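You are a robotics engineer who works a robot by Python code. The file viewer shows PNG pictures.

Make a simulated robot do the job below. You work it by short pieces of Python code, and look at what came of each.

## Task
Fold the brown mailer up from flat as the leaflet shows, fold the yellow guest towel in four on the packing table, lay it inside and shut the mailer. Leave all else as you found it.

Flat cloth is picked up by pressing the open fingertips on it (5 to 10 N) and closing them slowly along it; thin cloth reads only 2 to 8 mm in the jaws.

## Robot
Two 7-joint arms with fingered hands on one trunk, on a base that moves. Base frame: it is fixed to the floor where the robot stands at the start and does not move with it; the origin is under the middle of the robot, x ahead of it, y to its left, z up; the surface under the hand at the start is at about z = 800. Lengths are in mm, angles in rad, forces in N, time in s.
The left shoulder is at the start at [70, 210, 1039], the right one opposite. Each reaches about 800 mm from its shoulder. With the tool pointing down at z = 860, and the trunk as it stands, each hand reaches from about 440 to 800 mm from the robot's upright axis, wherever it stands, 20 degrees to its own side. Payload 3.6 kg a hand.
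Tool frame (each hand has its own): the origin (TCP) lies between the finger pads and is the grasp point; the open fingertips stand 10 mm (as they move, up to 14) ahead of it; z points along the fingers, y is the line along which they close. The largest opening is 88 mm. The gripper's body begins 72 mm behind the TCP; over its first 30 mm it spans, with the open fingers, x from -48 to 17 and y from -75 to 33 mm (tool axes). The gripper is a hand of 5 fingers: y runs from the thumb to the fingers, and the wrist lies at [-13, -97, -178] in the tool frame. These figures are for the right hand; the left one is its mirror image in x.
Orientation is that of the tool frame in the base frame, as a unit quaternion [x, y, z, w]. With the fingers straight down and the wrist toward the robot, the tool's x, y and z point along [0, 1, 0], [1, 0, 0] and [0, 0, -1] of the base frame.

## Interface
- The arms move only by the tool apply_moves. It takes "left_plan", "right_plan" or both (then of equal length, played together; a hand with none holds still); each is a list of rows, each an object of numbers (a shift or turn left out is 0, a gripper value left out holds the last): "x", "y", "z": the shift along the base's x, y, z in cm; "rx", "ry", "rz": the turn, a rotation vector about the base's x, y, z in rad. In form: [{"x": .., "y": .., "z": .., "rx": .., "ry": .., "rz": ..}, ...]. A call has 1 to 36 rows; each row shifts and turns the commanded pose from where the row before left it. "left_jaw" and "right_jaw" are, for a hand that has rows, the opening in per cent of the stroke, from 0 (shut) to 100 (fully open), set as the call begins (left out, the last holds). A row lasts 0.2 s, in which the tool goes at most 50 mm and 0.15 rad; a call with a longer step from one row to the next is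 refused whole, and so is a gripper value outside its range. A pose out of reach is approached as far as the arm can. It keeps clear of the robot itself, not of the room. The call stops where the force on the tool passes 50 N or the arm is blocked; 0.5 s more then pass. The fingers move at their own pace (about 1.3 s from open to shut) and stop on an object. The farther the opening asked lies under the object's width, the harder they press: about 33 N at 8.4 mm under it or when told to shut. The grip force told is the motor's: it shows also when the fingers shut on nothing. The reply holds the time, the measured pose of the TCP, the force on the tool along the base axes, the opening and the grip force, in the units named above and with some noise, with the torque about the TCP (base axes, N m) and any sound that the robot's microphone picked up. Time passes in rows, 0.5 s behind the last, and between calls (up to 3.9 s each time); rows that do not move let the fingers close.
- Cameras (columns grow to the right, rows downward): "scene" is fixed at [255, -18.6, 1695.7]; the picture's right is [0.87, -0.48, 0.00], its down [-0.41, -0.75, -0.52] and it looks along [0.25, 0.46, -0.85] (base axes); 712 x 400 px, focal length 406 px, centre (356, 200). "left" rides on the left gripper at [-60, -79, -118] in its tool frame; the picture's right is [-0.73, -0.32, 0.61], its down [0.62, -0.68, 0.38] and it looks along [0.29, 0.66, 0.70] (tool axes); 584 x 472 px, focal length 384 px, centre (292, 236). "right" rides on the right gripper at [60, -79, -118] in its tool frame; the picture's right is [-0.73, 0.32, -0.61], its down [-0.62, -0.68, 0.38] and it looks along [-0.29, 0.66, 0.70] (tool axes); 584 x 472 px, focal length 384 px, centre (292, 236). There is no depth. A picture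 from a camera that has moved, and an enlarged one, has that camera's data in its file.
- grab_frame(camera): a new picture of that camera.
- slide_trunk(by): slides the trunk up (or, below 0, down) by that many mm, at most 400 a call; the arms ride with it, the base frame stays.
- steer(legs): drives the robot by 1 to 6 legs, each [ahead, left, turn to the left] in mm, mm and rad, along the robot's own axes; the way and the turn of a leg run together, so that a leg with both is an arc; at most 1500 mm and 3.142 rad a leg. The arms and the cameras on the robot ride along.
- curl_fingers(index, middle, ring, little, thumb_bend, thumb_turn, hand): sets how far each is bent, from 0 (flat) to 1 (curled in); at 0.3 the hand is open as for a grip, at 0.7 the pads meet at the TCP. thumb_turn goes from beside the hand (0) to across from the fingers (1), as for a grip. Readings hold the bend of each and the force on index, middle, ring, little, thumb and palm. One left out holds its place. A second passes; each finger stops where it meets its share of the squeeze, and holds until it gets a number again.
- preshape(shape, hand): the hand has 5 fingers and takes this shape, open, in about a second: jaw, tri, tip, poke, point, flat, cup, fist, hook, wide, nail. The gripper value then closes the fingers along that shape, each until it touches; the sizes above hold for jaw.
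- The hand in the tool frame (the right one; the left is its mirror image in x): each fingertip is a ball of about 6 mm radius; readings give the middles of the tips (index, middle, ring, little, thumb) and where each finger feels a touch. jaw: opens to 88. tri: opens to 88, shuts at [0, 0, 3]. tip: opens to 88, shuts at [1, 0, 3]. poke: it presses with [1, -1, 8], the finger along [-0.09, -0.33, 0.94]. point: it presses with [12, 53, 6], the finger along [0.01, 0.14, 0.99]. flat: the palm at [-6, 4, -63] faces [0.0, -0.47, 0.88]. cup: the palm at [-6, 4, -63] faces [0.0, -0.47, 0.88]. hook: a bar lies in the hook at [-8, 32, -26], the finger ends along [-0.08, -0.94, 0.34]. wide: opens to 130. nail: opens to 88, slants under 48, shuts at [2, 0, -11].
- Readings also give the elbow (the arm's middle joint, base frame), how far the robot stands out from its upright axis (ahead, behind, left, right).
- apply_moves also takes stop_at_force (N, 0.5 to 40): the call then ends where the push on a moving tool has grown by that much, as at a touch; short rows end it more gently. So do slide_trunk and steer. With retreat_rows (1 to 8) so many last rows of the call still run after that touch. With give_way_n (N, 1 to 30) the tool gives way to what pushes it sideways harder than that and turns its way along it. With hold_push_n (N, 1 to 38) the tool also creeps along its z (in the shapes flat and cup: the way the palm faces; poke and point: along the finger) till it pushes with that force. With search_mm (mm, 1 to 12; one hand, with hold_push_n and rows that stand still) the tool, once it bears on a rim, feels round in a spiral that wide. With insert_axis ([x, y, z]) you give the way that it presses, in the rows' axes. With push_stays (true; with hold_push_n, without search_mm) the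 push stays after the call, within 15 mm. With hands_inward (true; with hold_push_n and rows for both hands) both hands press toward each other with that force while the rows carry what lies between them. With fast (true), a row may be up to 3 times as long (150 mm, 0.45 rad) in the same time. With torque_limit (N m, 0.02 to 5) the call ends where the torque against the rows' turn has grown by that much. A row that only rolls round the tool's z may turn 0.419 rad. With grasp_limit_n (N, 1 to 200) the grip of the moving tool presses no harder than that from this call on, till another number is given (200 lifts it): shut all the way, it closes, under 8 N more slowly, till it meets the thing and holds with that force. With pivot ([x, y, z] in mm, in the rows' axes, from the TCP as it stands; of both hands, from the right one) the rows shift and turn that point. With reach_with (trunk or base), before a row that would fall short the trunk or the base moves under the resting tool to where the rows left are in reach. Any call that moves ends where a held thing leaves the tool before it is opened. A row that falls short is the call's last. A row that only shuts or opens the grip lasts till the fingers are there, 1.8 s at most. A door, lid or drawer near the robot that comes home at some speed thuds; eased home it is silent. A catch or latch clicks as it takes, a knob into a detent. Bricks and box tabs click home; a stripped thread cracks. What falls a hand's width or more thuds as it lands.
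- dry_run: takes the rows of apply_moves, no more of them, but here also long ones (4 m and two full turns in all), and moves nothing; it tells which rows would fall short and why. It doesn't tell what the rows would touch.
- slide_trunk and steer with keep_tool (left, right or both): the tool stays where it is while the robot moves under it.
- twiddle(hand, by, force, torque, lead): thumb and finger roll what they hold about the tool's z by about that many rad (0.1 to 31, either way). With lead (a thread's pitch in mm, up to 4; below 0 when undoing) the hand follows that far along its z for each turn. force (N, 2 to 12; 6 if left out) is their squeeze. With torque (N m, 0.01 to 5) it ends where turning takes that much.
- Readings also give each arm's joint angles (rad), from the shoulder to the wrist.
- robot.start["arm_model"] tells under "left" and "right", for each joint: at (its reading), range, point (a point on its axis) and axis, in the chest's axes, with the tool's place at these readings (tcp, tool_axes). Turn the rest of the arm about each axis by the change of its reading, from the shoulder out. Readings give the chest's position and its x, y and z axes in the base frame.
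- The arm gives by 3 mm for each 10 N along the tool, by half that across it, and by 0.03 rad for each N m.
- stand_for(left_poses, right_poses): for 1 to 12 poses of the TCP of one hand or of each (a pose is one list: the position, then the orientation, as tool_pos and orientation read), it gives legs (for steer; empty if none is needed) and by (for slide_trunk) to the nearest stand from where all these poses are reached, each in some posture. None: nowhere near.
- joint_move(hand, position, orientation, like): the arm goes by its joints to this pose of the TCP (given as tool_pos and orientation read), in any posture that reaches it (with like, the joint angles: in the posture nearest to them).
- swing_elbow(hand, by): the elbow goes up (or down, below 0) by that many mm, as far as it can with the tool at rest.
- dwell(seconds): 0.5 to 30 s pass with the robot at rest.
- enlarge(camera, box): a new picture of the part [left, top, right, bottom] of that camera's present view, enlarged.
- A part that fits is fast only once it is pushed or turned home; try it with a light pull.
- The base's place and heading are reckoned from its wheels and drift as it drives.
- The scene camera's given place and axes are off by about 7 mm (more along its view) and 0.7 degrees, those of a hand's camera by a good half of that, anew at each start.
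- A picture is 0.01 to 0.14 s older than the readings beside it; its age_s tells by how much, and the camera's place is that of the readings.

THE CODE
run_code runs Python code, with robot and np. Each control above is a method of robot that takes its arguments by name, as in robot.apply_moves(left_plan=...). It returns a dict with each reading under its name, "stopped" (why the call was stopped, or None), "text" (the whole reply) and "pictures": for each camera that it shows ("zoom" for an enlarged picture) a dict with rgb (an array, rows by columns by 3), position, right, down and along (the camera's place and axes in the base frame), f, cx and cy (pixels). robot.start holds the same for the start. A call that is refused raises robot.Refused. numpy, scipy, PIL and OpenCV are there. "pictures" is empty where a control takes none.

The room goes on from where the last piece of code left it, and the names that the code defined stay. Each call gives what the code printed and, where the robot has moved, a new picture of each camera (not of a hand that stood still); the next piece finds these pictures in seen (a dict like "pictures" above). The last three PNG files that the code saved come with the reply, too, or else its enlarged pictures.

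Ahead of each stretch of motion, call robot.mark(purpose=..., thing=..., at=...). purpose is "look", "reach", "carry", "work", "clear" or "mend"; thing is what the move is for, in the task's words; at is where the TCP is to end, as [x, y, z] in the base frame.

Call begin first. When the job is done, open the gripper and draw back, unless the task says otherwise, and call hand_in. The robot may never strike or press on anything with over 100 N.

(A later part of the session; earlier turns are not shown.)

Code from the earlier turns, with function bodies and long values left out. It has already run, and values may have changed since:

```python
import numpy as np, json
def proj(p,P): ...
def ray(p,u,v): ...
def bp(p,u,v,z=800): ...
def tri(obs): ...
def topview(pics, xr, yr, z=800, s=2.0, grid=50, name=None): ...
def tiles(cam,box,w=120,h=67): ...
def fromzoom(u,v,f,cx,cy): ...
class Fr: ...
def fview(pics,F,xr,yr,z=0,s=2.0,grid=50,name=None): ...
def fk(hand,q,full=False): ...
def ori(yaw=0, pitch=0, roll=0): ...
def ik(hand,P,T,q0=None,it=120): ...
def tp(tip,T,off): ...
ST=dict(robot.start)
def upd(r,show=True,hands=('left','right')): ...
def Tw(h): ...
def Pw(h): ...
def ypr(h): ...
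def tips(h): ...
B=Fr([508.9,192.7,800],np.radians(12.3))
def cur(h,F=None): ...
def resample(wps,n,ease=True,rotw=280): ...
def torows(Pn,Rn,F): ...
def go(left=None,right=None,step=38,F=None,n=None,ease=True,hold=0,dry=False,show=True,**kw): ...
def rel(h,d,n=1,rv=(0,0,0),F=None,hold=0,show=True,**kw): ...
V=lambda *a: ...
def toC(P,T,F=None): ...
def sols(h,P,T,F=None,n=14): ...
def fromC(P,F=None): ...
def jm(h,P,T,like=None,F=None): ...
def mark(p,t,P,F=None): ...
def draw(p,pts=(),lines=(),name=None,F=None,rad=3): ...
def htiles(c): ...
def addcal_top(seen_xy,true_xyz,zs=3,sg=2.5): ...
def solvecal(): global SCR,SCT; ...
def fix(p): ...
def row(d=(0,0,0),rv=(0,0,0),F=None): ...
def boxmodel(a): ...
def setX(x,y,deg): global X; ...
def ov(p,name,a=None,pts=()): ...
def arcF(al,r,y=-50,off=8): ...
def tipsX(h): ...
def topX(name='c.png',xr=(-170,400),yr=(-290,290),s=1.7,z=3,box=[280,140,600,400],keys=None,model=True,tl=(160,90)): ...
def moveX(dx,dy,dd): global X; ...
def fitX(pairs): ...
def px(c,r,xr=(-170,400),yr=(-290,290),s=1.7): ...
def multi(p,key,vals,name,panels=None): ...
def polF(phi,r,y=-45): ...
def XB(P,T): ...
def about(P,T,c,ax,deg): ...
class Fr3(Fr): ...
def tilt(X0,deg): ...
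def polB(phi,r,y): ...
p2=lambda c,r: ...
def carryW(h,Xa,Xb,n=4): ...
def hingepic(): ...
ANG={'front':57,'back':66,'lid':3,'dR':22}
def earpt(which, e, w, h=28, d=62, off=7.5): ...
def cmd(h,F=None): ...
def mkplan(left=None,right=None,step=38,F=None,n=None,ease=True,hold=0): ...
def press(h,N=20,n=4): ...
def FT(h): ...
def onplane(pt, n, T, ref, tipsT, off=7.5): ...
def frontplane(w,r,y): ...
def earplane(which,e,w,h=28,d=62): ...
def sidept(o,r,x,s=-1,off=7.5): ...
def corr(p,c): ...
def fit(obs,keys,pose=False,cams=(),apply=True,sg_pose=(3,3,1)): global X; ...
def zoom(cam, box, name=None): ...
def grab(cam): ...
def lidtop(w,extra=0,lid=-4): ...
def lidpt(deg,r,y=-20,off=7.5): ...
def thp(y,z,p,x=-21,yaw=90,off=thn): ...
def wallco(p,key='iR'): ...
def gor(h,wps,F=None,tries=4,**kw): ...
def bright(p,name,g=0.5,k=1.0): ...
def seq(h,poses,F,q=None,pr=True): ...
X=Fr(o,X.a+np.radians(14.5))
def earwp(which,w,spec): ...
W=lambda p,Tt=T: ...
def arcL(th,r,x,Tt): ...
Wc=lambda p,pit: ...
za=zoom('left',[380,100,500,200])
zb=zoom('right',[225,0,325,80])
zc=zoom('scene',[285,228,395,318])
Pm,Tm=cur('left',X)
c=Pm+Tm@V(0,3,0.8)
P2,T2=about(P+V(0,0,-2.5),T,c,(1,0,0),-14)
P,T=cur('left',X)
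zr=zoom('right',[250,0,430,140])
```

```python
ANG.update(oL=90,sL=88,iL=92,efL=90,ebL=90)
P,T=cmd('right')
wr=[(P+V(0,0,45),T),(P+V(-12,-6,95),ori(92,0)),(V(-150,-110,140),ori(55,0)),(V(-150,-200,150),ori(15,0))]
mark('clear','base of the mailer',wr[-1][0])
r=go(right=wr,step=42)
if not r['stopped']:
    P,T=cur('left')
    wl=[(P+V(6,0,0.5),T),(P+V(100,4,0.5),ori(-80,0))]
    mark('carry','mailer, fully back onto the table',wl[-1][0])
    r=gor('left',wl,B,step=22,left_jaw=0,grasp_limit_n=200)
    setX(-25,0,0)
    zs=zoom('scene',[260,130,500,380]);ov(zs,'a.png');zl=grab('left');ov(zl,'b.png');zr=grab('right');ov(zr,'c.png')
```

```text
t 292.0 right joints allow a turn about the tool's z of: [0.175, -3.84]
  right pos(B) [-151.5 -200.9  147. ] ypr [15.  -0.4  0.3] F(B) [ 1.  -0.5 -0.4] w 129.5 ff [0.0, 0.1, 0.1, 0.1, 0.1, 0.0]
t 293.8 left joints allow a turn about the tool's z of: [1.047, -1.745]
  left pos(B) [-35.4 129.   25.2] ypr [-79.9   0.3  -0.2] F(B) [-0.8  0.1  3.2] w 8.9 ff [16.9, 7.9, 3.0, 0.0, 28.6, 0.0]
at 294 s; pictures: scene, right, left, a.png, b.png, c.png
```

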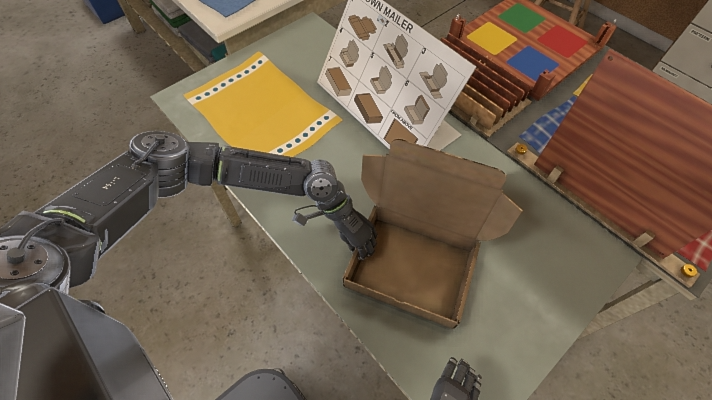

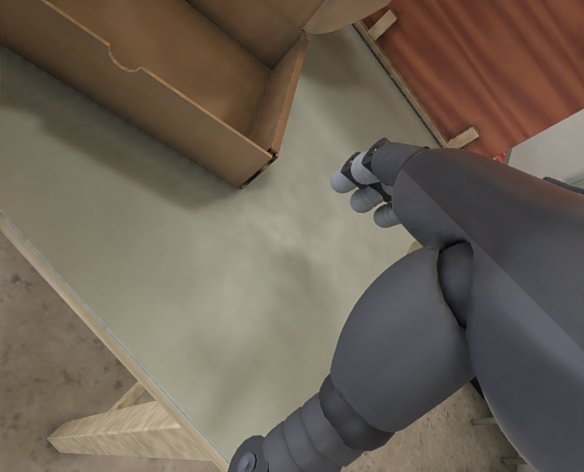

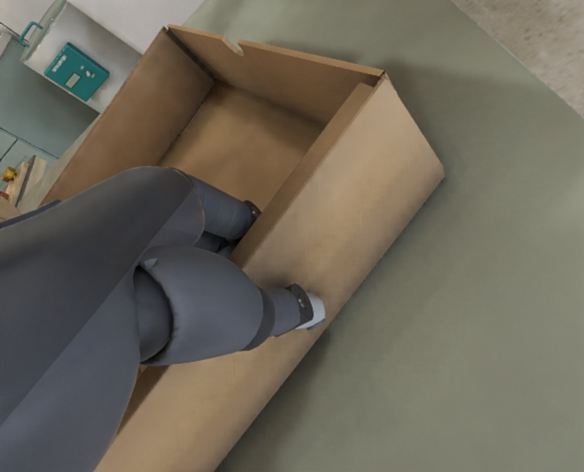

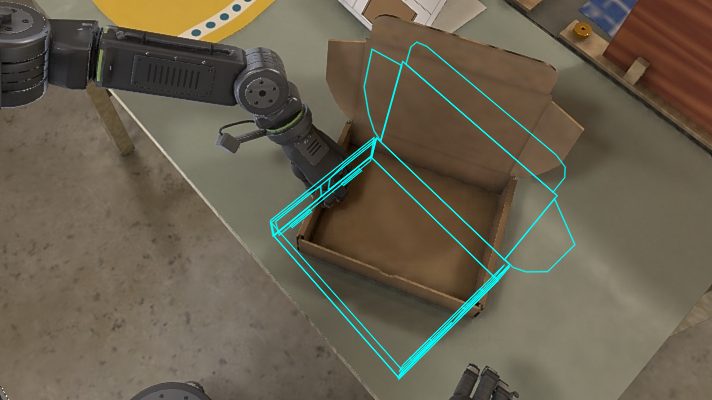

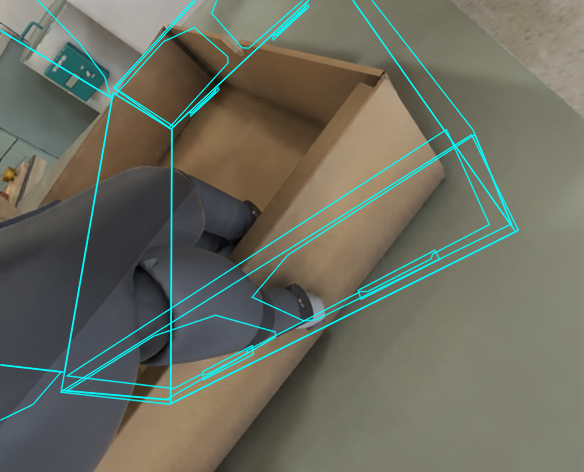

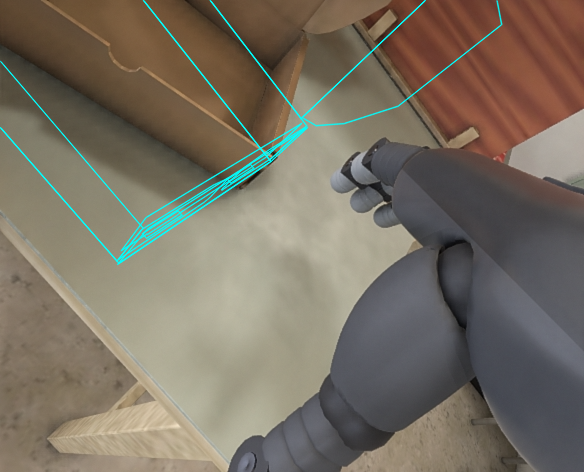

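```python
setX(35,20,28)
obs=[(zl,None,(444,176),'oL',0),(zl,None,(389,75),'oL',1),(zl,None,(166,28),'front',1),(zr,None,(241,189),'oR',0),(zr,None,(275,155),'oR',1),(zr,None,(306,35),'oR',2),
(zs,None,(298,237),'oL',1),(zs,None,(483,307),'oR',1),(zs,None,(365,41),'lid',2),(zs,None,(552,100),'lid',1)]
fit(obs,['lid','front'],pose=True,sg_pose=(30,30,15))
print(B.l(X.o),np.degrees(X.a-B.a),cur('left',X)[0])
dy=np.degrees(X.a-B.a)
P,T=cur('left');P2,T2=about(P,T,P,(0,0,1),-dy)
mark('carry','mailer, square with the table',P2)
r=gor('left',[(P2+V(-4,0,0),T2)],B,step=22)
setX(-26,2,0)
zs=zoom('scene',[260,130,500,380]);ov(zs,'a.png');zl=grab('left');ov(zl,'b.png');zr=grab('right');ov(zr,'c.png')
```

```text
{'lid': 2.7, 'front': 85.2} pose [1.1 1.1 0. ] -0.17 {}
res [0.9 3.6 0.1 4.5 4.8 4.8 3.4 3.  5.3 3.4]
[35.50535264 21.46462565  0.        ] 27.834352387265117 [-12.51426768 128.22281219  25.2       ]
t 296.5 left joints allow a turn about the tool's z of: [0.698, -4.014]
  left pos(B) [-39.8 132.3  24.9] ypr [-107.5    0.5    0. ] F(B) [ 0.4  0.2 -0.1] w 8.5 ff [18.4, 9.1, 2.3, 0.1, 29.9, 0.0]
at 296 s; pictures: scene, left, a.png, b.png, c.png
```

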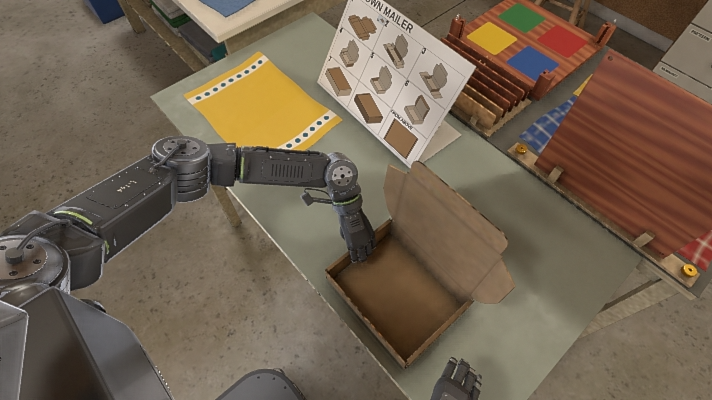

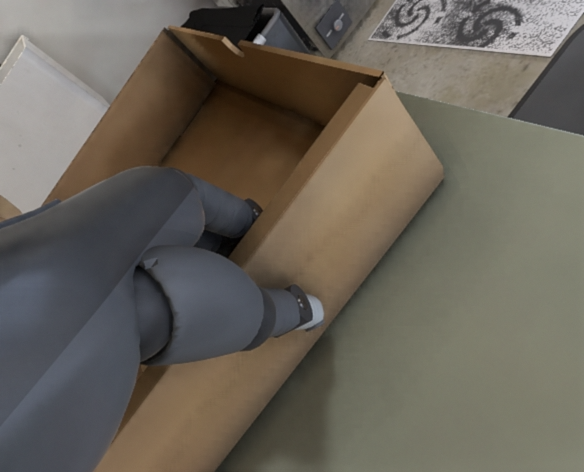

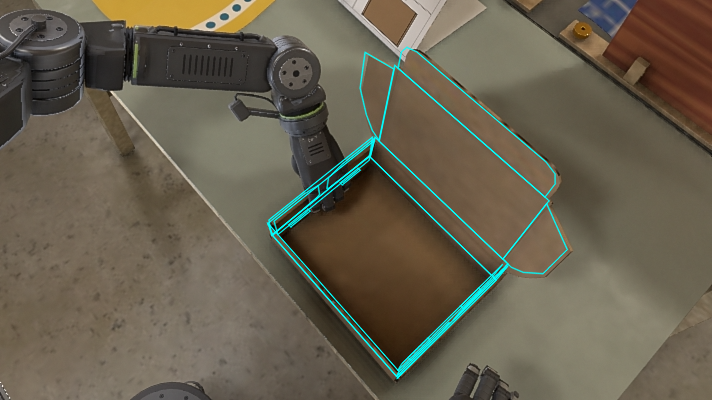

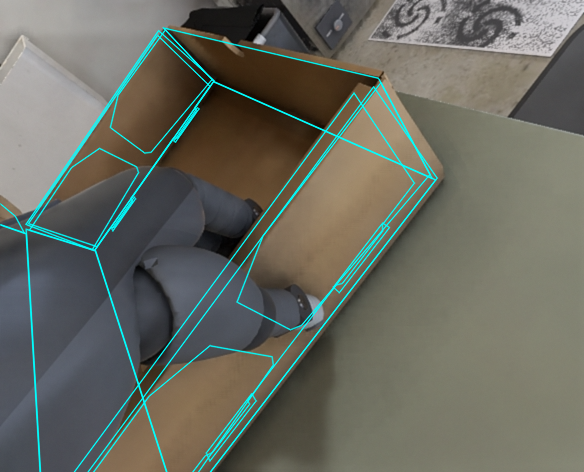

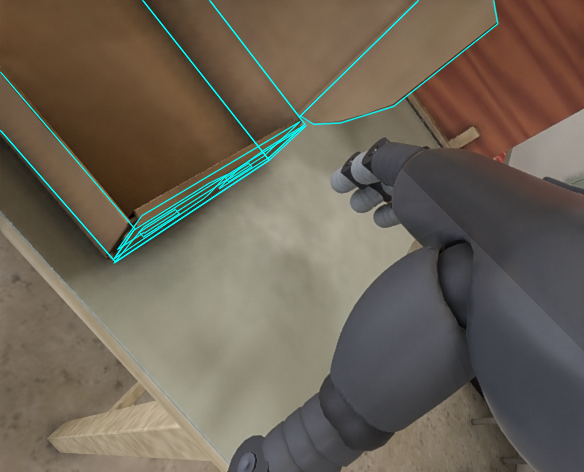

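```python
P,T=cur('left')
wl=[(P+V(0,0,50),T),(P+V(-12,8,90),ori(-98,0)),(V(-130,175,140),ori(-55,0)),(V(-150,200,150),ori(-15,0))]
mark('clear','left wall of the mailer',wl[-1][0])
pl=mkplan(left=wl,step=42);pl['left_plan']=[{},{},{}]+pl['left_plan']
r=upd(robot.apply_moves(**pl,left_jaw=55),hands=['left'])
TT=tiles('scene',[140,40,360,190],120,67)
im=fview(TT,B,(-200,330),(400,1080),z=1,s=1.6,name='a.png')
zs=zoom('scene',[260,130,500,380]);ov(zs,'b.png')
```

```text
t 302.2 left joints allow a turn about the tool's z of: [3.84, -0.349]
  left pos(B) [-152.1  202.   151.5] ypr [-15.1  -0.3  -0.3] F(B) [-0.3  0.6 -0.2] w 72.7 ff [0.0, 0.0, 0.0, 0.0, 0.0, 0.1]
at 302 s; pictures: scene, left, a.png, b.png
```

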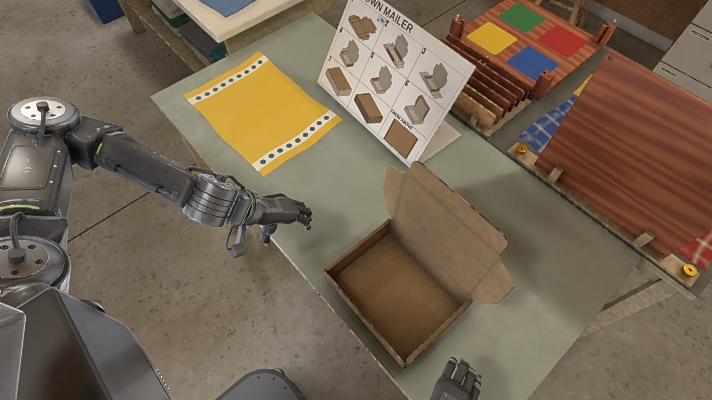

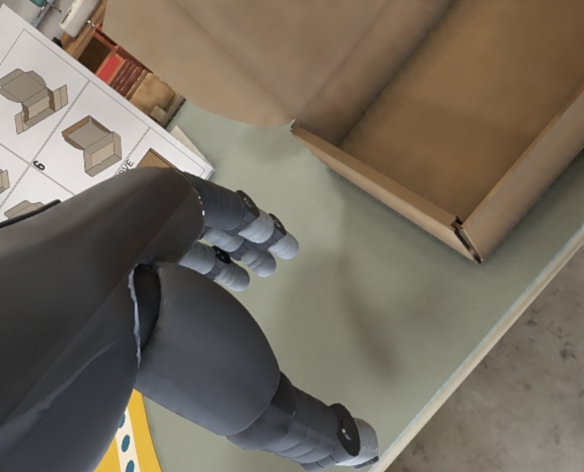

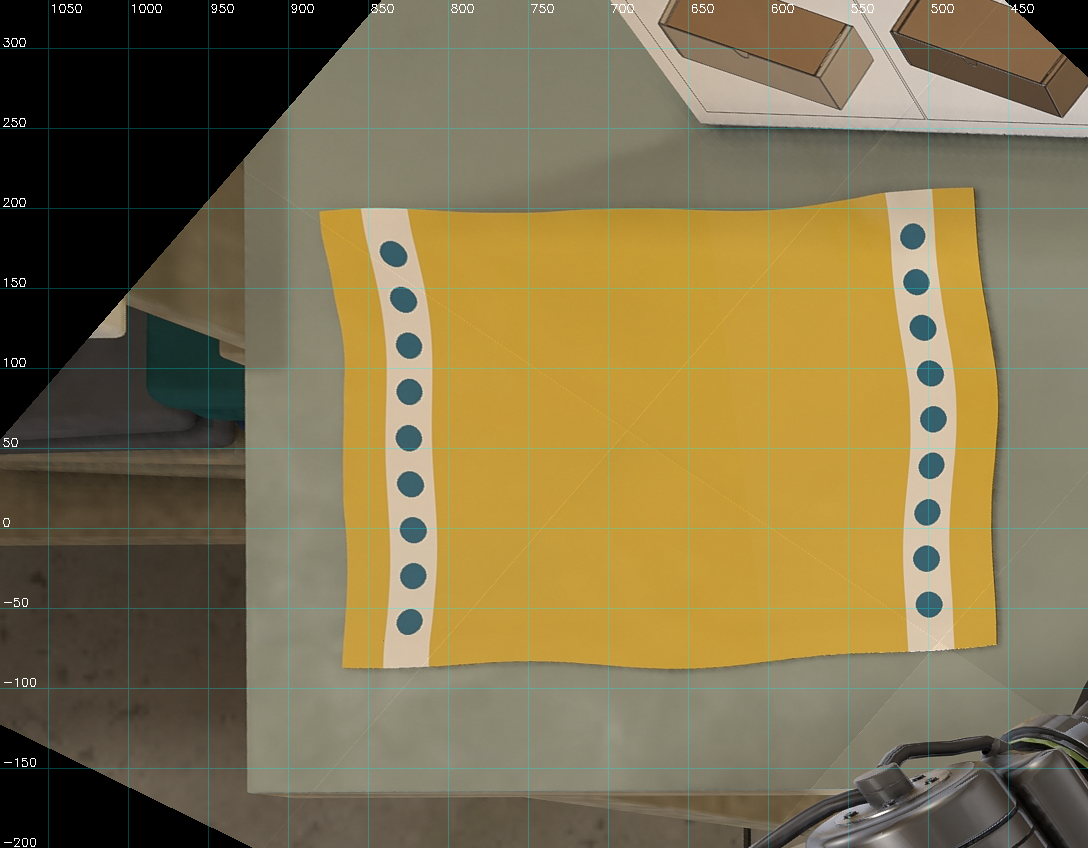

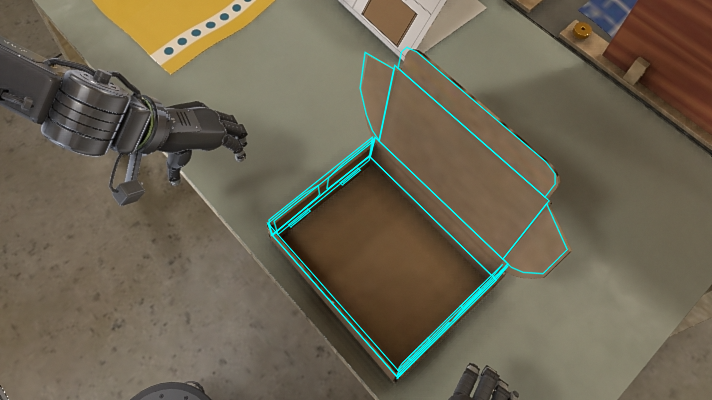

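```python
s=grab('scene')
fview([s],B,(-1000,900),(-300,2200),z=-800,s=0.4,grid=200,name='a.png')
for z in (0,60,120): print(z,B.l(bp(s,222,42,800+z)))
print(ST['robot x, y, heading'],ST['stands out'],B.l(V(*ST['robot x, y, heading'][:2],800)),np.degrees(ST['robot x, y, heading'][2]-B.a))
Bs=Fr(B.w([0,-661,0]),B.a)
seq('left',[(V(56,840,60),ori(0,0)),(V(56,840,5),ori(0,0)),(V(70,840,135),ori(0,15)),(V(-50,840,22),ori(0,45))],Bs)
seq('right',[(V(69,482,60),ori(0,0)),(V(69,482,5),ori(0,0)),(V(70,482,135),ori(0,15)),(V(-50,482,22),ori(0,45))],Bs)
```

```text
0 [ 131.62223603 1000.63224452    0.        ]
60 [103.15940501 922.96354079  60.        ]
120 [ 74.696574   845.29483706 120.        ]
[-28.4, 77.0, 0.215] [482.0, 267.0, 558.0, 555.0] [-549.61420284    1.41705358    0.        ] 0.018592595312697795
   [ 56. 840.  60.] [ 1.03  0.67 -1.37  1.49  0.61 -0.98  1.02] 0.0 0.43 elb [-257.  378.  301.]
   [ 56. 840.   5.] [ 0.92  0.6  -1.35  1.35  0.53 -0.88  1.02] 0.0 0.54 elb [-262.  361.  273.]
   [ 70. 840. 135.] [ 1.01  0.76 -1.27  1.71  0.36 -1.02  1.15] 0.0 0.39 elb [-272.  401.  308.]
   [-50. 840.  22.] [-0.07  0.54 -0.63  1.78 -1.18 -0.64  1.68] 0.0 0.74 elb [-475.  354.  157.]
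   [ 69. 482.  60.] [ 1.    0.63 -1.3   1.43  0.61 -0.99  0.96] 0.0 0.42 elb [-253. -370.  293.]
   [ 69. 482.   5.] [ 0.93  0.57 -1.33  1.28  0.55 -0.87  0.97] 0.0 0.55 elb [-256. -353.  271.]
   [ 70. 482. 135.] [ 0.99  0.76 -1.25  1.71  0.35 -1.03  1.15] 0.0 0.38 elb [-272. -402.  304.]
   [-50. 482.  22.] [-0.07  0.54 -0.63  1.78 -1.18 -0.65  1.68] 0.0 0.73 elb [-474. -356.  157.]
at 302 s; pictures: a.png
```

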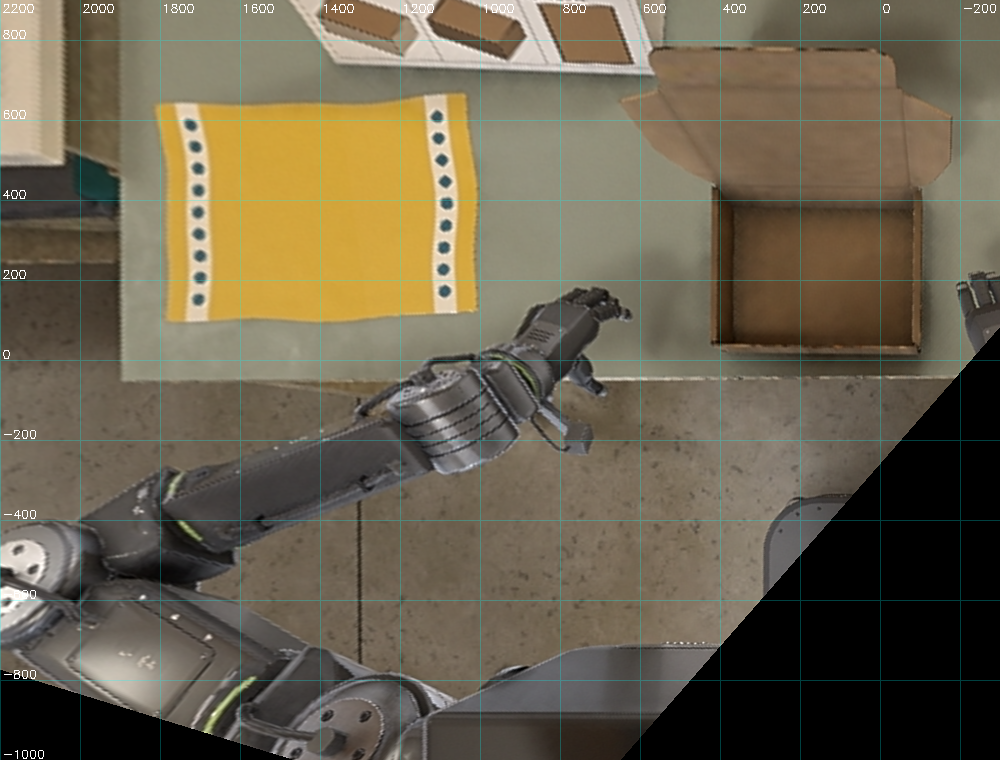

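```python
mark('reach','yellow guest towel',cur('left')[0]+V(0,660,0))
r=upd(robot.steer(legs=[[0,660,0]]))
print(ST['robot x, y, heading'],B.l(V(*ST['robot x, y, heading'][:2],800)),np.degrees(ST['robot x, y, heading'][2]-B.a))
TW=[V(-87,866,1),V(198,880,1),V(213,472,1),V(-73,458,1),V(-87,866,1)]
TE=[V(-163,926,0),V(-163,0,0)]
for c,n in(('left','a.png'),('right','b.png')): draw(grab(c),(),[TW,TE],n)
draw(zoom('scene',[100,60,340,240]),list(tips('left'))+list(tips('right')),[TW],'c.png');
```

```text
t 306.1 
  left pos(B) [-154.9  848.2  151.5] ypr [-14.7  -0.3  -0.3] F(B) [-0.3  0.2 -0.2] w 72.7 ff [0.0, 0.0, 0.0, 0.0, 0.0, 0.0]
  right pos(B) [-151.   447.   145.9] ypr [15.3 -0.4  0.3] F(B) [-0.7  0.2 -0.3] w 129.5 ff [0.0, 0.1, 0.1, 0.0, 0.1, 0.0]
[-167.5, 709.8, 0.224] [-550.71561381  649.32401982    0.        ] 0.5342546109304391
at 306 s; pictures: scene, right, left, a.png, b.png, c.png
```

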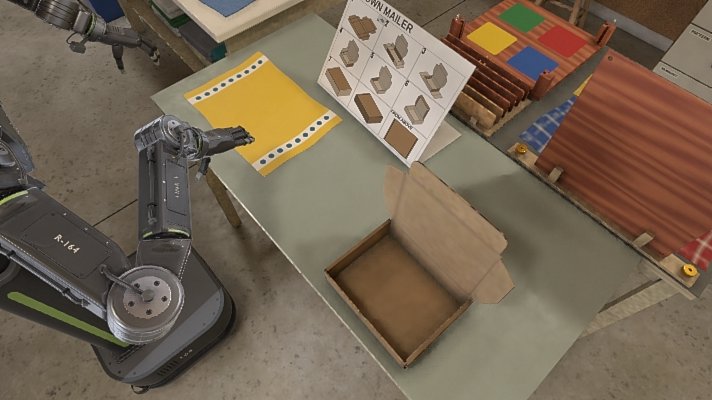

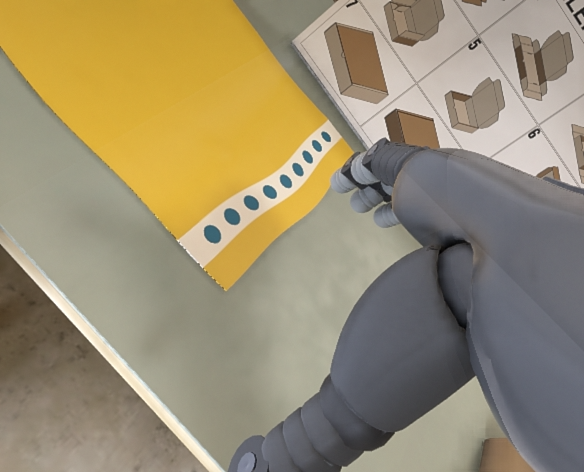

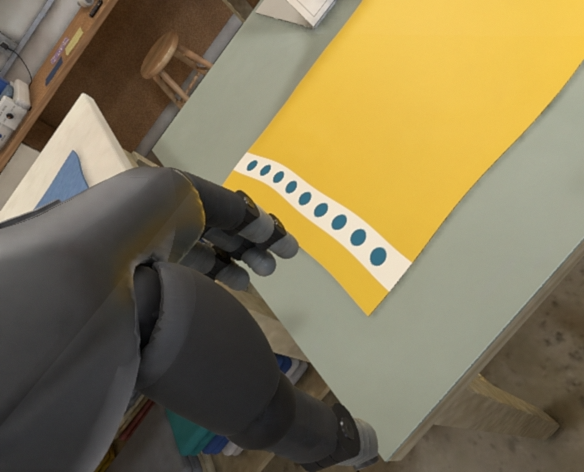

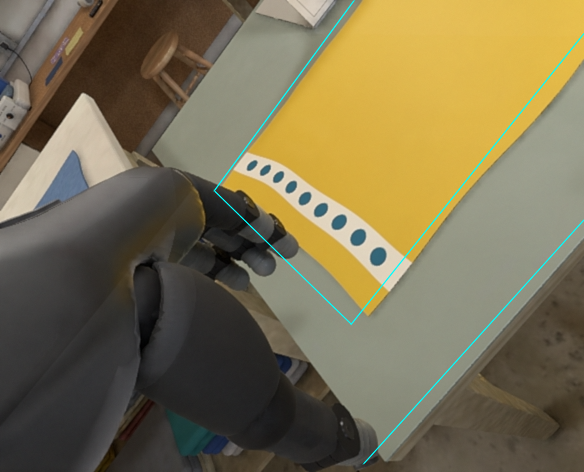

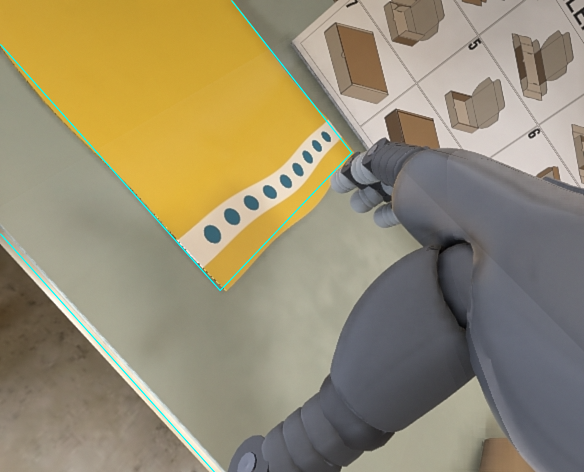

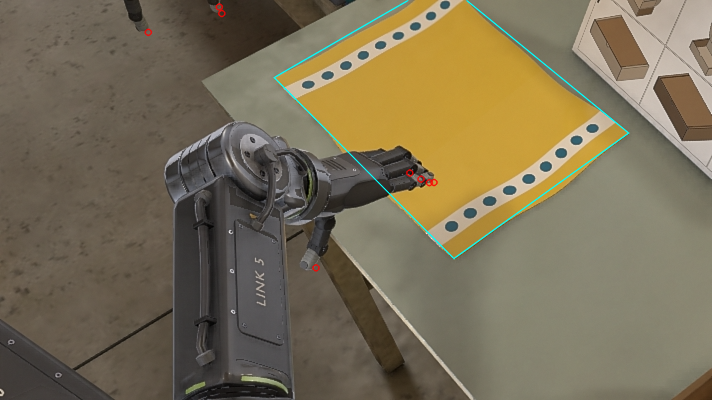

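```python
from scipy import ndimage as ndi
def dots(p,z=1,amin=8):
    a=p['rgb'].astype(int);m=(a[...,2]>a[...,0]+12)&(a[...,1]>a[...,0]+12)
    L,n=ndi.label(m);out=[]
    for i in range(1,n+1):
        v,u=np.nonzero(L==i)
        if amin<len(u)<3000:
            ring=ndi.binary_dilation(L==i,iterations=4)&~ndi.binary_dilation(L==i,iterations=2)
            if a[ring].mean(0)[0]>130: out.append(B.l(bp(p,u.mean()+.5,v.mean()+.5,800+z))[:2])
    return np.round(sorted(out,key=lambda q:(q[1]>660,q[0])),1)
zl=grab('left');zr=grab('right')
print(dots(zl));print(dots(zr))
print('corners',B.l(bp(zl,369,316,801)),B.l(bp(zr,226,291,801)))
print('scene');print(dots(zoom('scene',[170,45,290,112])));print(dots(zoom('scene',[240,105,360,172])))
```

```text
[[ -65.1  810.4]
 [ -36.6  808.3]
 [  -8.1  808.5]
 [  20.5  810.4]
 [  49.1  811.5]
 [  77.9  811.4]
 [ 106.7  811.9]
 [ 135.1  815.4]
 [ 163.8  821.5]
 [ 752.4 1146.4]]
[[-43.9 497. ]
 [-15.1 498.8]
 [ 13.8 498.6]
 [ 43.1 496. ]
 [ 72.4 494.7]
 [101.  497. ]
 [129.7 501.5]
 [158.6 505.9]
 [187.3 508.8]]
corners [-94.14961309 851.04657784   1.        ] [-69.18513936 454.59476701   1.        ]
scene
[[-58.8 823.9]
 [-30.2 821.6]
 [ -1.5 821.5]
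 [ 27.2 823.3]
 [ 56.  824.3]
 [ 84.9 823.9]
 [113.8 824.2]
 [142.5 827.6]
 [171.  833.9]]
[[-47.9 499.2]
 [-19.3 500.9]
 [  9.7 500.3]
 [ 38.8 497.7]
 [ 67.9 496.6]
 [ 96.5 498.4]
 [125.  503. ]
 [153.6 507.1]
 [182.1 509.5]]
at 306 s; pictures: 690_zoom.png, 691_zoom.png
```

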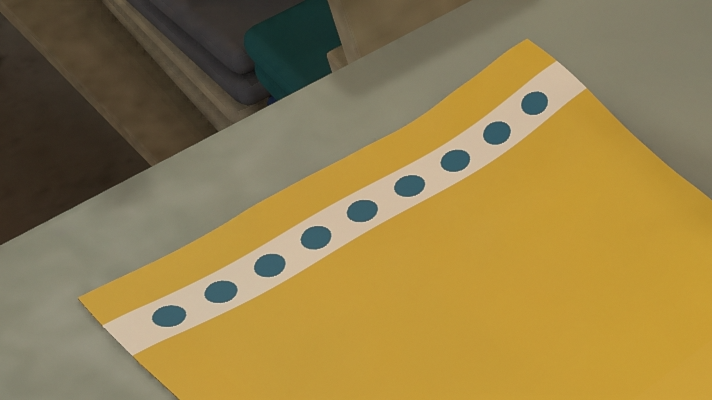

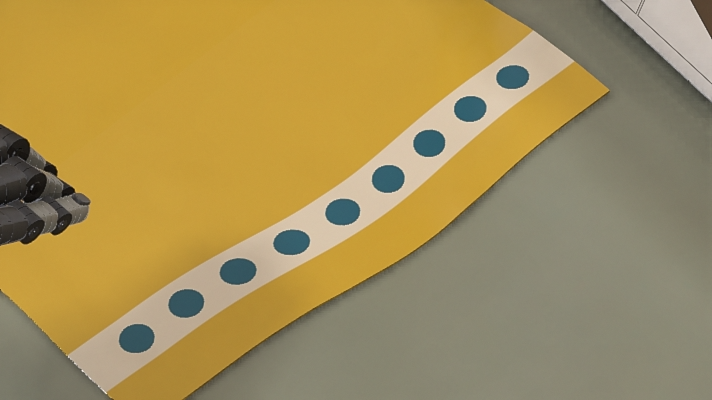

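```python
T=ori(2.5,0)
mark('reach','yellow guest towel, both ends of its centre line',V(52,830,40))
r=go(left=[(V(0,834,95),ori(-2,0)),(V(52,830,42),T)],right=[(V(15,472,95),ori(6,0)),(V(70,478,42),T)],step=36,left_jaw=46,right_jaw=46,grasp_limit_n=200)
zl=grab('left');zr=grab('right')
print(dots(zl,amin=30));print(dots(zr,amin=30));print(tips('left'),tips('right'))
draw(zoom('scene',[170,40,350,160]),list(tips('left'))+list(tips('right')),[],'c.png');
```

```text
t 308.1 left joints allow a turn about the tool's z of: [1.745, -1.571] | right joints allow a turn about the tool's z of: [0.698, -1.396]
  left pos(B) [ 50.8 832.8  41. ] ypr [ 2.2 -0.  -0.2] F(B) [-0.4 -0.1  0.4] w 61.2 ff [0.1, 0.0, 0.0, 0.0, 0.1, 0.1]
  right pos(B) [ 68.4 478.7  41.8] ypr [ 2.7 -0.3  0. ] F(B) [ 0.6 -0.  -0.5] w 60.6 ff [0.0, 0.1, 0.0, 0.1, 0.0, 0.0]
[[ -7.3 806.7]
 [ 21.2 808.8]
 [ 50.2 810.1]
 [ 79.3 809.9]
 [108.5 810.4]
 [137.3 814. ]
 [166.3 820.3]]
[[ 10.9 498.8]
 [ 40.1 496.1]
 [ 69.9 494.7]
 [ 99.2 497. ]
 [128.5 501.8]
 [157.9 506. ]
 [187.3 508.4]]
[[ 87.53220295 829.52596236  38.00009738]
 [ 86.48886504 843.39487186  37.66128299]
 [ 85.71490114 858.0850412   40.92010254]
 [ 86.21623939 870.94529678  51.88379198]
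 [ 15.71106493 831.21828736  38.01313602]] [[101.93904576 485.79327024  37.71395046]
 [103.42312283 471.24520784  39.29868886]
 [105.69062959 457.13351844  41.37922616]
 [108.03988451 444.52052143  52.56016116]
 [ 33.36627571 477.20881425  38.49646107]]
at 308 s; pictures: scene, right, left, c.png
```

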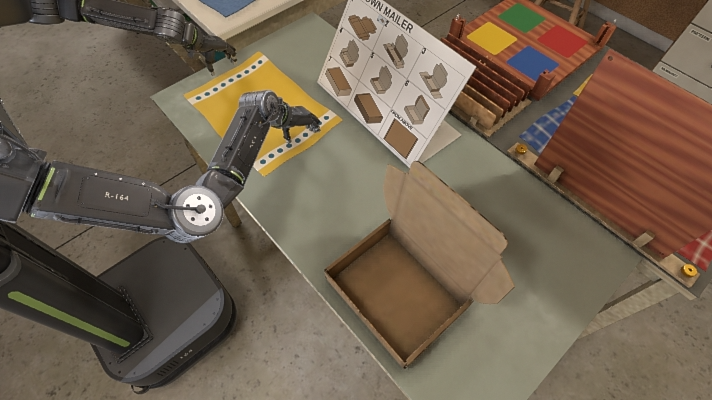

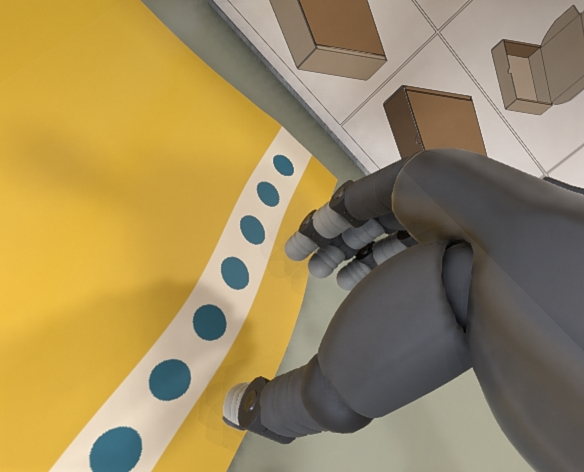

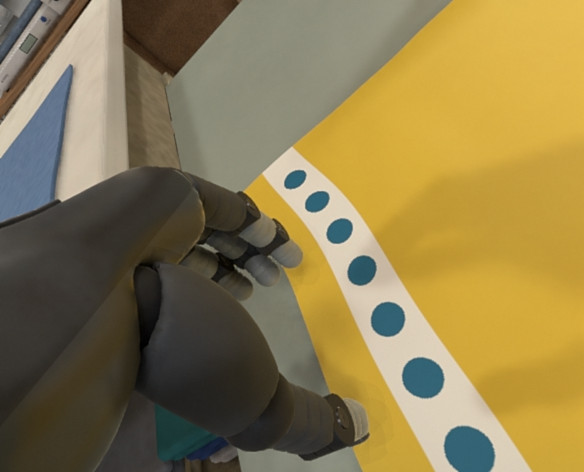

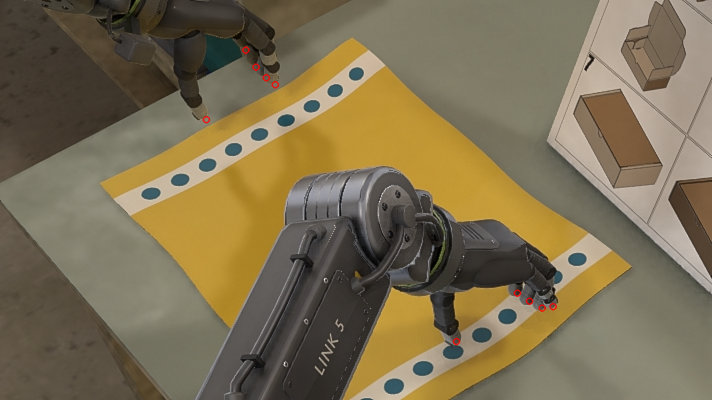

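```python
T=ori(3,0)
r=go(left=[(V(50,824,14),T)],right=[(V(69.5,481,14),T)],step=14)
r=upd(robot.apply_moves(left_plan=[{}]*4,right_plan=[{}]*4,hold_push_n=7))
print(tips('left'),tips('right'))
```

```text
t 309.9 left joints allow a turn about the tool's z of: [0.698, -1.571] | right joints allow a turn about the tool's z of: [0.698, -1.396]
  left pos(B) [ 49.7 822.4  14. ] ypr [ 3.3 -0.   0.3] F(B) [-0.5 -0.1  0.1] w 61.2 ff [0.0, 0.0, 0.0, 0.1, 0.1, 0.1]
  right pos(B) [ 71.1 482.1  14.3] ypr [ 2.8 -0.2  0. ] F(B) [ 0.6  0.2 -0.5] w 60.9 ff [0.0, 0.0, 0.0, 0.0, 0.0, 0.0]
t 311.4 left joints allow a turn about the tool's z of: [0.698, -0.698] | right joints allow a turn about the tool's z of: [0.698, -1.222]
  left pos(B) [ 50.  821.9   9.5] ypr [3.4 0.6 0.3] F(B) [-0.7  0.1  7.5] w 57.8 ff [0.0, 0.0, 0.0, 0.1, 0.0, 0.0]
  right pos(B) [ 70.6 481.4   9.7] ypr [ 2.8  0.3 -0. ] F(B) [-0.3 -1.1  7.6] w 60.6 ff [0.0, 0.0, 0.1, 0.0, 0.0, 0.0]
[[ 86.88276974 819.39479966   6.86788059]
 [ 83.66054704 833.22900006   6.82118789]
 [ 84.46212423 847.8841518   10.02181305]
 [ 84.58906235 860.65153131  21.10413714]
 [ 13.30392199 820.04225335   7.60542206]] [[105.80861058 488.0515555    6.99546369]
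 [106.9619674  472.68995968   7.40915661]
 [107.9769603  459.92611615   9.72088494]
 [108.8353038  447.26154477  21.23183096]
 [ 33.63946793 479.59751509   6.2925776 ]]
at 311 s; pictures: scene, right, left
```

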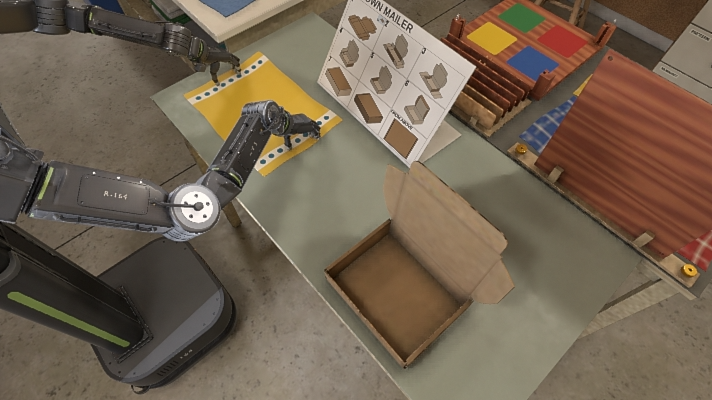

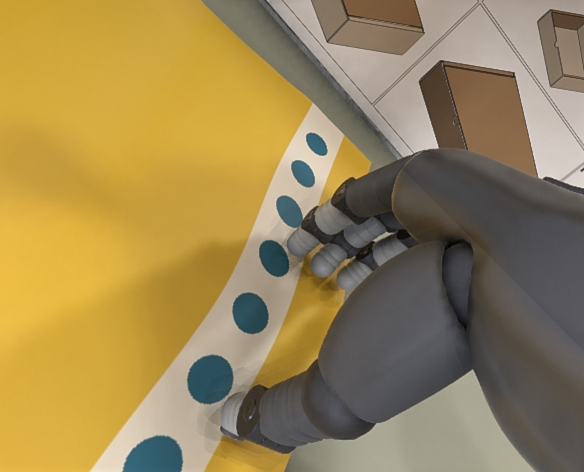

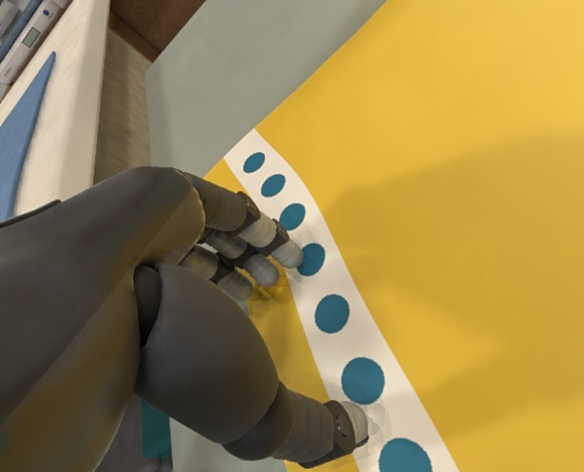

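```python
mark('work','yellow guest towel, pinch up its centre line',V(50,823,9))
r=upd(robot.apply_moves(left_plan=[{}]*10,right_plan=[{}]*10,hold_push_n=7,left_jaw=0,right_jaw=0,grasp_limit_n=7))
print(tips('left'),tips('right'),ST['left_gripper_force'],ST['right_gripper_force'])
zs=zoom('scene',[170,40,350,180],'a.png')
```

```text
t 314.0 left joints allow a turn about the tool's z of: [0.698, -0.698] | right joints allow a turn about the tool's z of: [0.698, -1.222]
  left pos(B) [ 50.  821.9  10.6] ypr [3.4 0.1 0.2] F(B) [-0.   0.3  8. ] w 0.2 ff [0.1, 0.1, 0.0, 0.0, 0.0, 0.0]
  right pos(B) [ 69.8 481.9  10. ] ypr [2.8 0.3 0. ] F(B) [-1.1  0.6  5.3] w 0.8 ff [0.0, 0.1, 0.1, 0.1, 0.0, 0.0]
[[ 52.75281691 816.76740165   8.18352349]
 [ 52.14592223 830.46217437   6.53887183]
 [ 47.46155429 845.20021713   9.29146926]
 [ 52.40462832 857.76759412  20.95196044]
 [ 37.00307947 820.54546898   7.67168585]] [[ 72.83399169 486.9610324    5.91866824]
 [ 75.51102795 473.17525697   6.61571395]
 [ 70.58426873 459.01316724  10.27935397]
 [ 77.15481082 446.71300302  19.69497593]
 [ 59.09577948 481.1784489    7.15286975]] 1.0 0.0
at 314 s; pictures: scene, right, left, a.png
```

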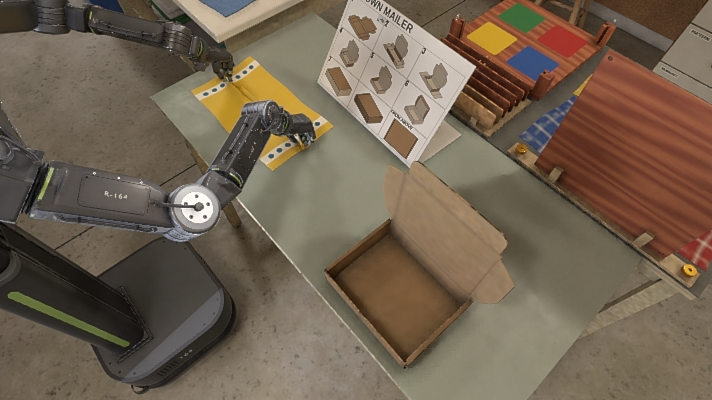

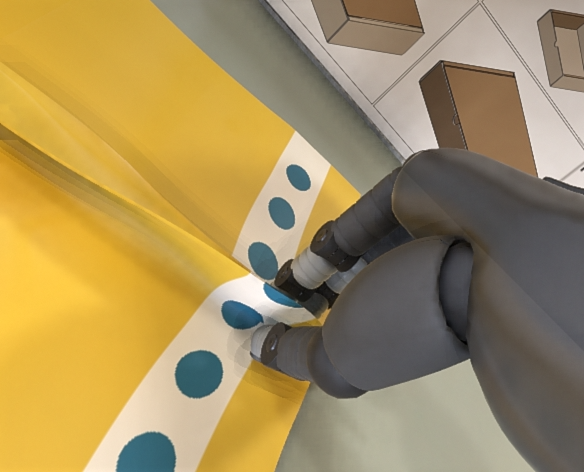

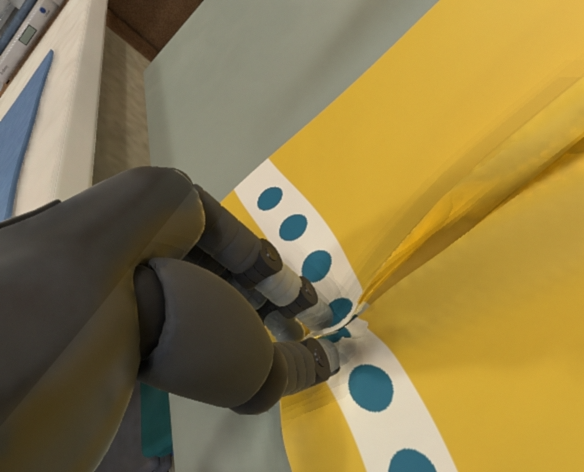

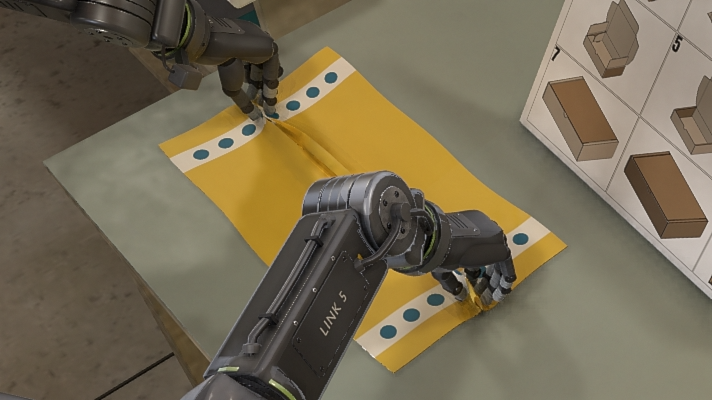

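```python
Pl,Tl=cur('left');Pr,Tr=cur('right')
wl=[(Pl+V(0,0,20),Tl),(Pl+V(3,0,140),ori(3,8))];wr=[(Pr+V(0,0,20),Tr),(Pr+V(3,0,140),ori(3,8))]
pl=mkplan(wl,wr,step=16)
pl={k:[{},{}]+v for k,v in pl.items()}
mark('work','yellow guest towel, first fold',wl[-1][0])
r=upd(robot.apply_moves(**pl,left_jaw=0,right_jaw=0,grasp_limit_n=200))
print(ST['left_gripper_force'],ST['right_gripper_force'])
zs=zoom('scene',[150,10,350,180],'a.png')
```

```text
t 317.0 left joints allow a turn about the tool's z of: [2.094, -0.349] | right joints allow a turn about the tool's z of: [0.349, -1.745]
  left pos(B) [ 51.7 822.5 149.2] ypr [3.1 7.7 0.1] F(B) [ 0.2 -0.7  1.1] w 0.2 ff [0.1, 0.0, 0.0, 0.0, 0.1, 0.1]
  right pos(B) [ 73.4 481.3 148.6] ypr [ 2.9  7.8 -0.1] F(B) [-0.4  1.4 -0.1] w 0.0 ff [0.1, 0.0, 0.0, 0.0, 0.0, 0.0]
33.0 33.1
at 317 s; pictures: scene, right, left, a.png
```

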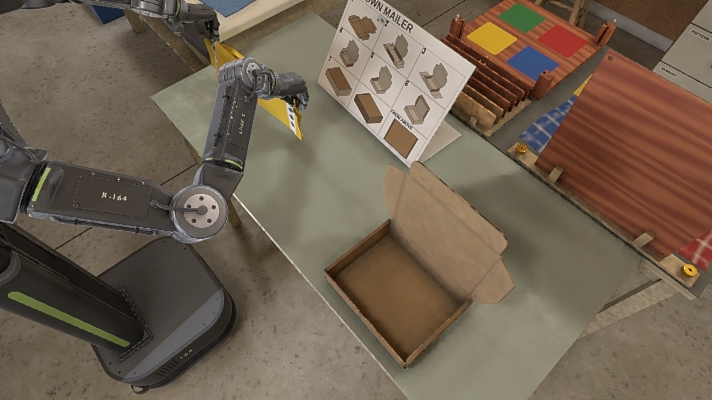

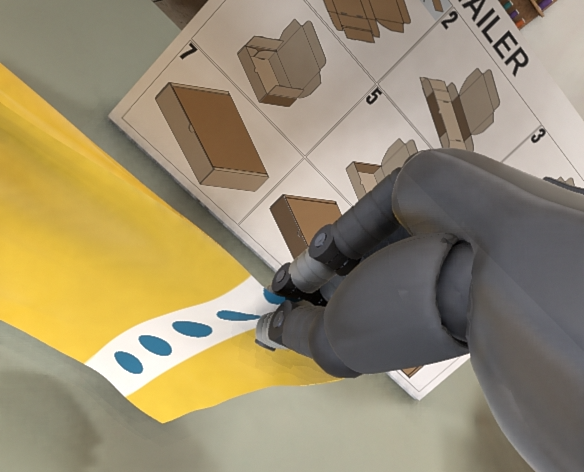

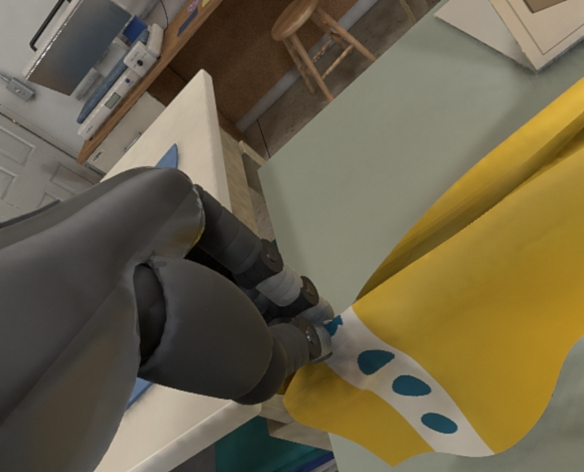

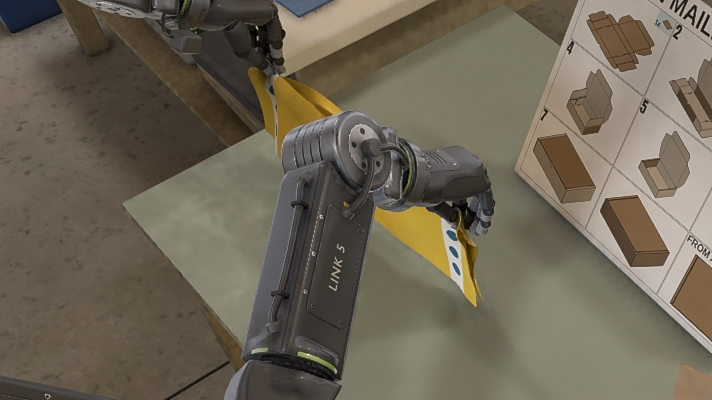

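```python
zr=grab('right');print('corner',B.l(tri([(zr,162,422),(zs,476,306)])[0]))
Pl,Tl=cmd('left');Pr,Tr=cmd('right')
def both(spec,Pl,Pr,yaw=(3,0)):
    wl=[];wr=[]
    for i,(x,z,p,s) in enumerate(spec):
        k=(i+1)/len(spec);dx=(Pl[0]-Pr[0])/2*(1-k);T=ori(yaw[0]*(1-k)+yaw[1]*k,p)
        wl.append((V(x+dx,Pl[1]+s,z),T));wr.append((V(x-dx,Pr[1]-s,z),T))
    return wl,wr
wl,wr=both([(20,122,14,1),(-20,88,22,2),(-58,54,30,2),(-92,24,36,2)],Pl,Pr)
r=go(wl,wr,step=17)
TT=tiles('scene',[140,40,360,190],120,67)
fview(TT,B,(-200,250),(400,950),z=2,s=1.6,name='a.png');
```

```text
corner [ 63.47125797 470.27490361  30.83850419]
t 321.8 left joints allow a turn about the tool's z of: [1.92, -1.571] | right joints allow a turn about the tool's z of: [1.396, -1.92]
  left pos(B) [-92.3 822.   25.4] ypr [-0.  35.9 -0.2] F(B) [-0.6 -0.7  1. ] w 0.2 ff [0.0, 0.0, 0.0, 0.0, 0.0, 0.0]
  right pos(B) [-92.9 480.2  24.4] ypr [ 0.  35.9 -0.1] F(B) [-0.2  0.6  0.1] w 0.0 ff [0.0, 0.0, 0.1, 0.0, 0.1, 0.0]
at 322 s; pictures: scene, right, left, a.png
```

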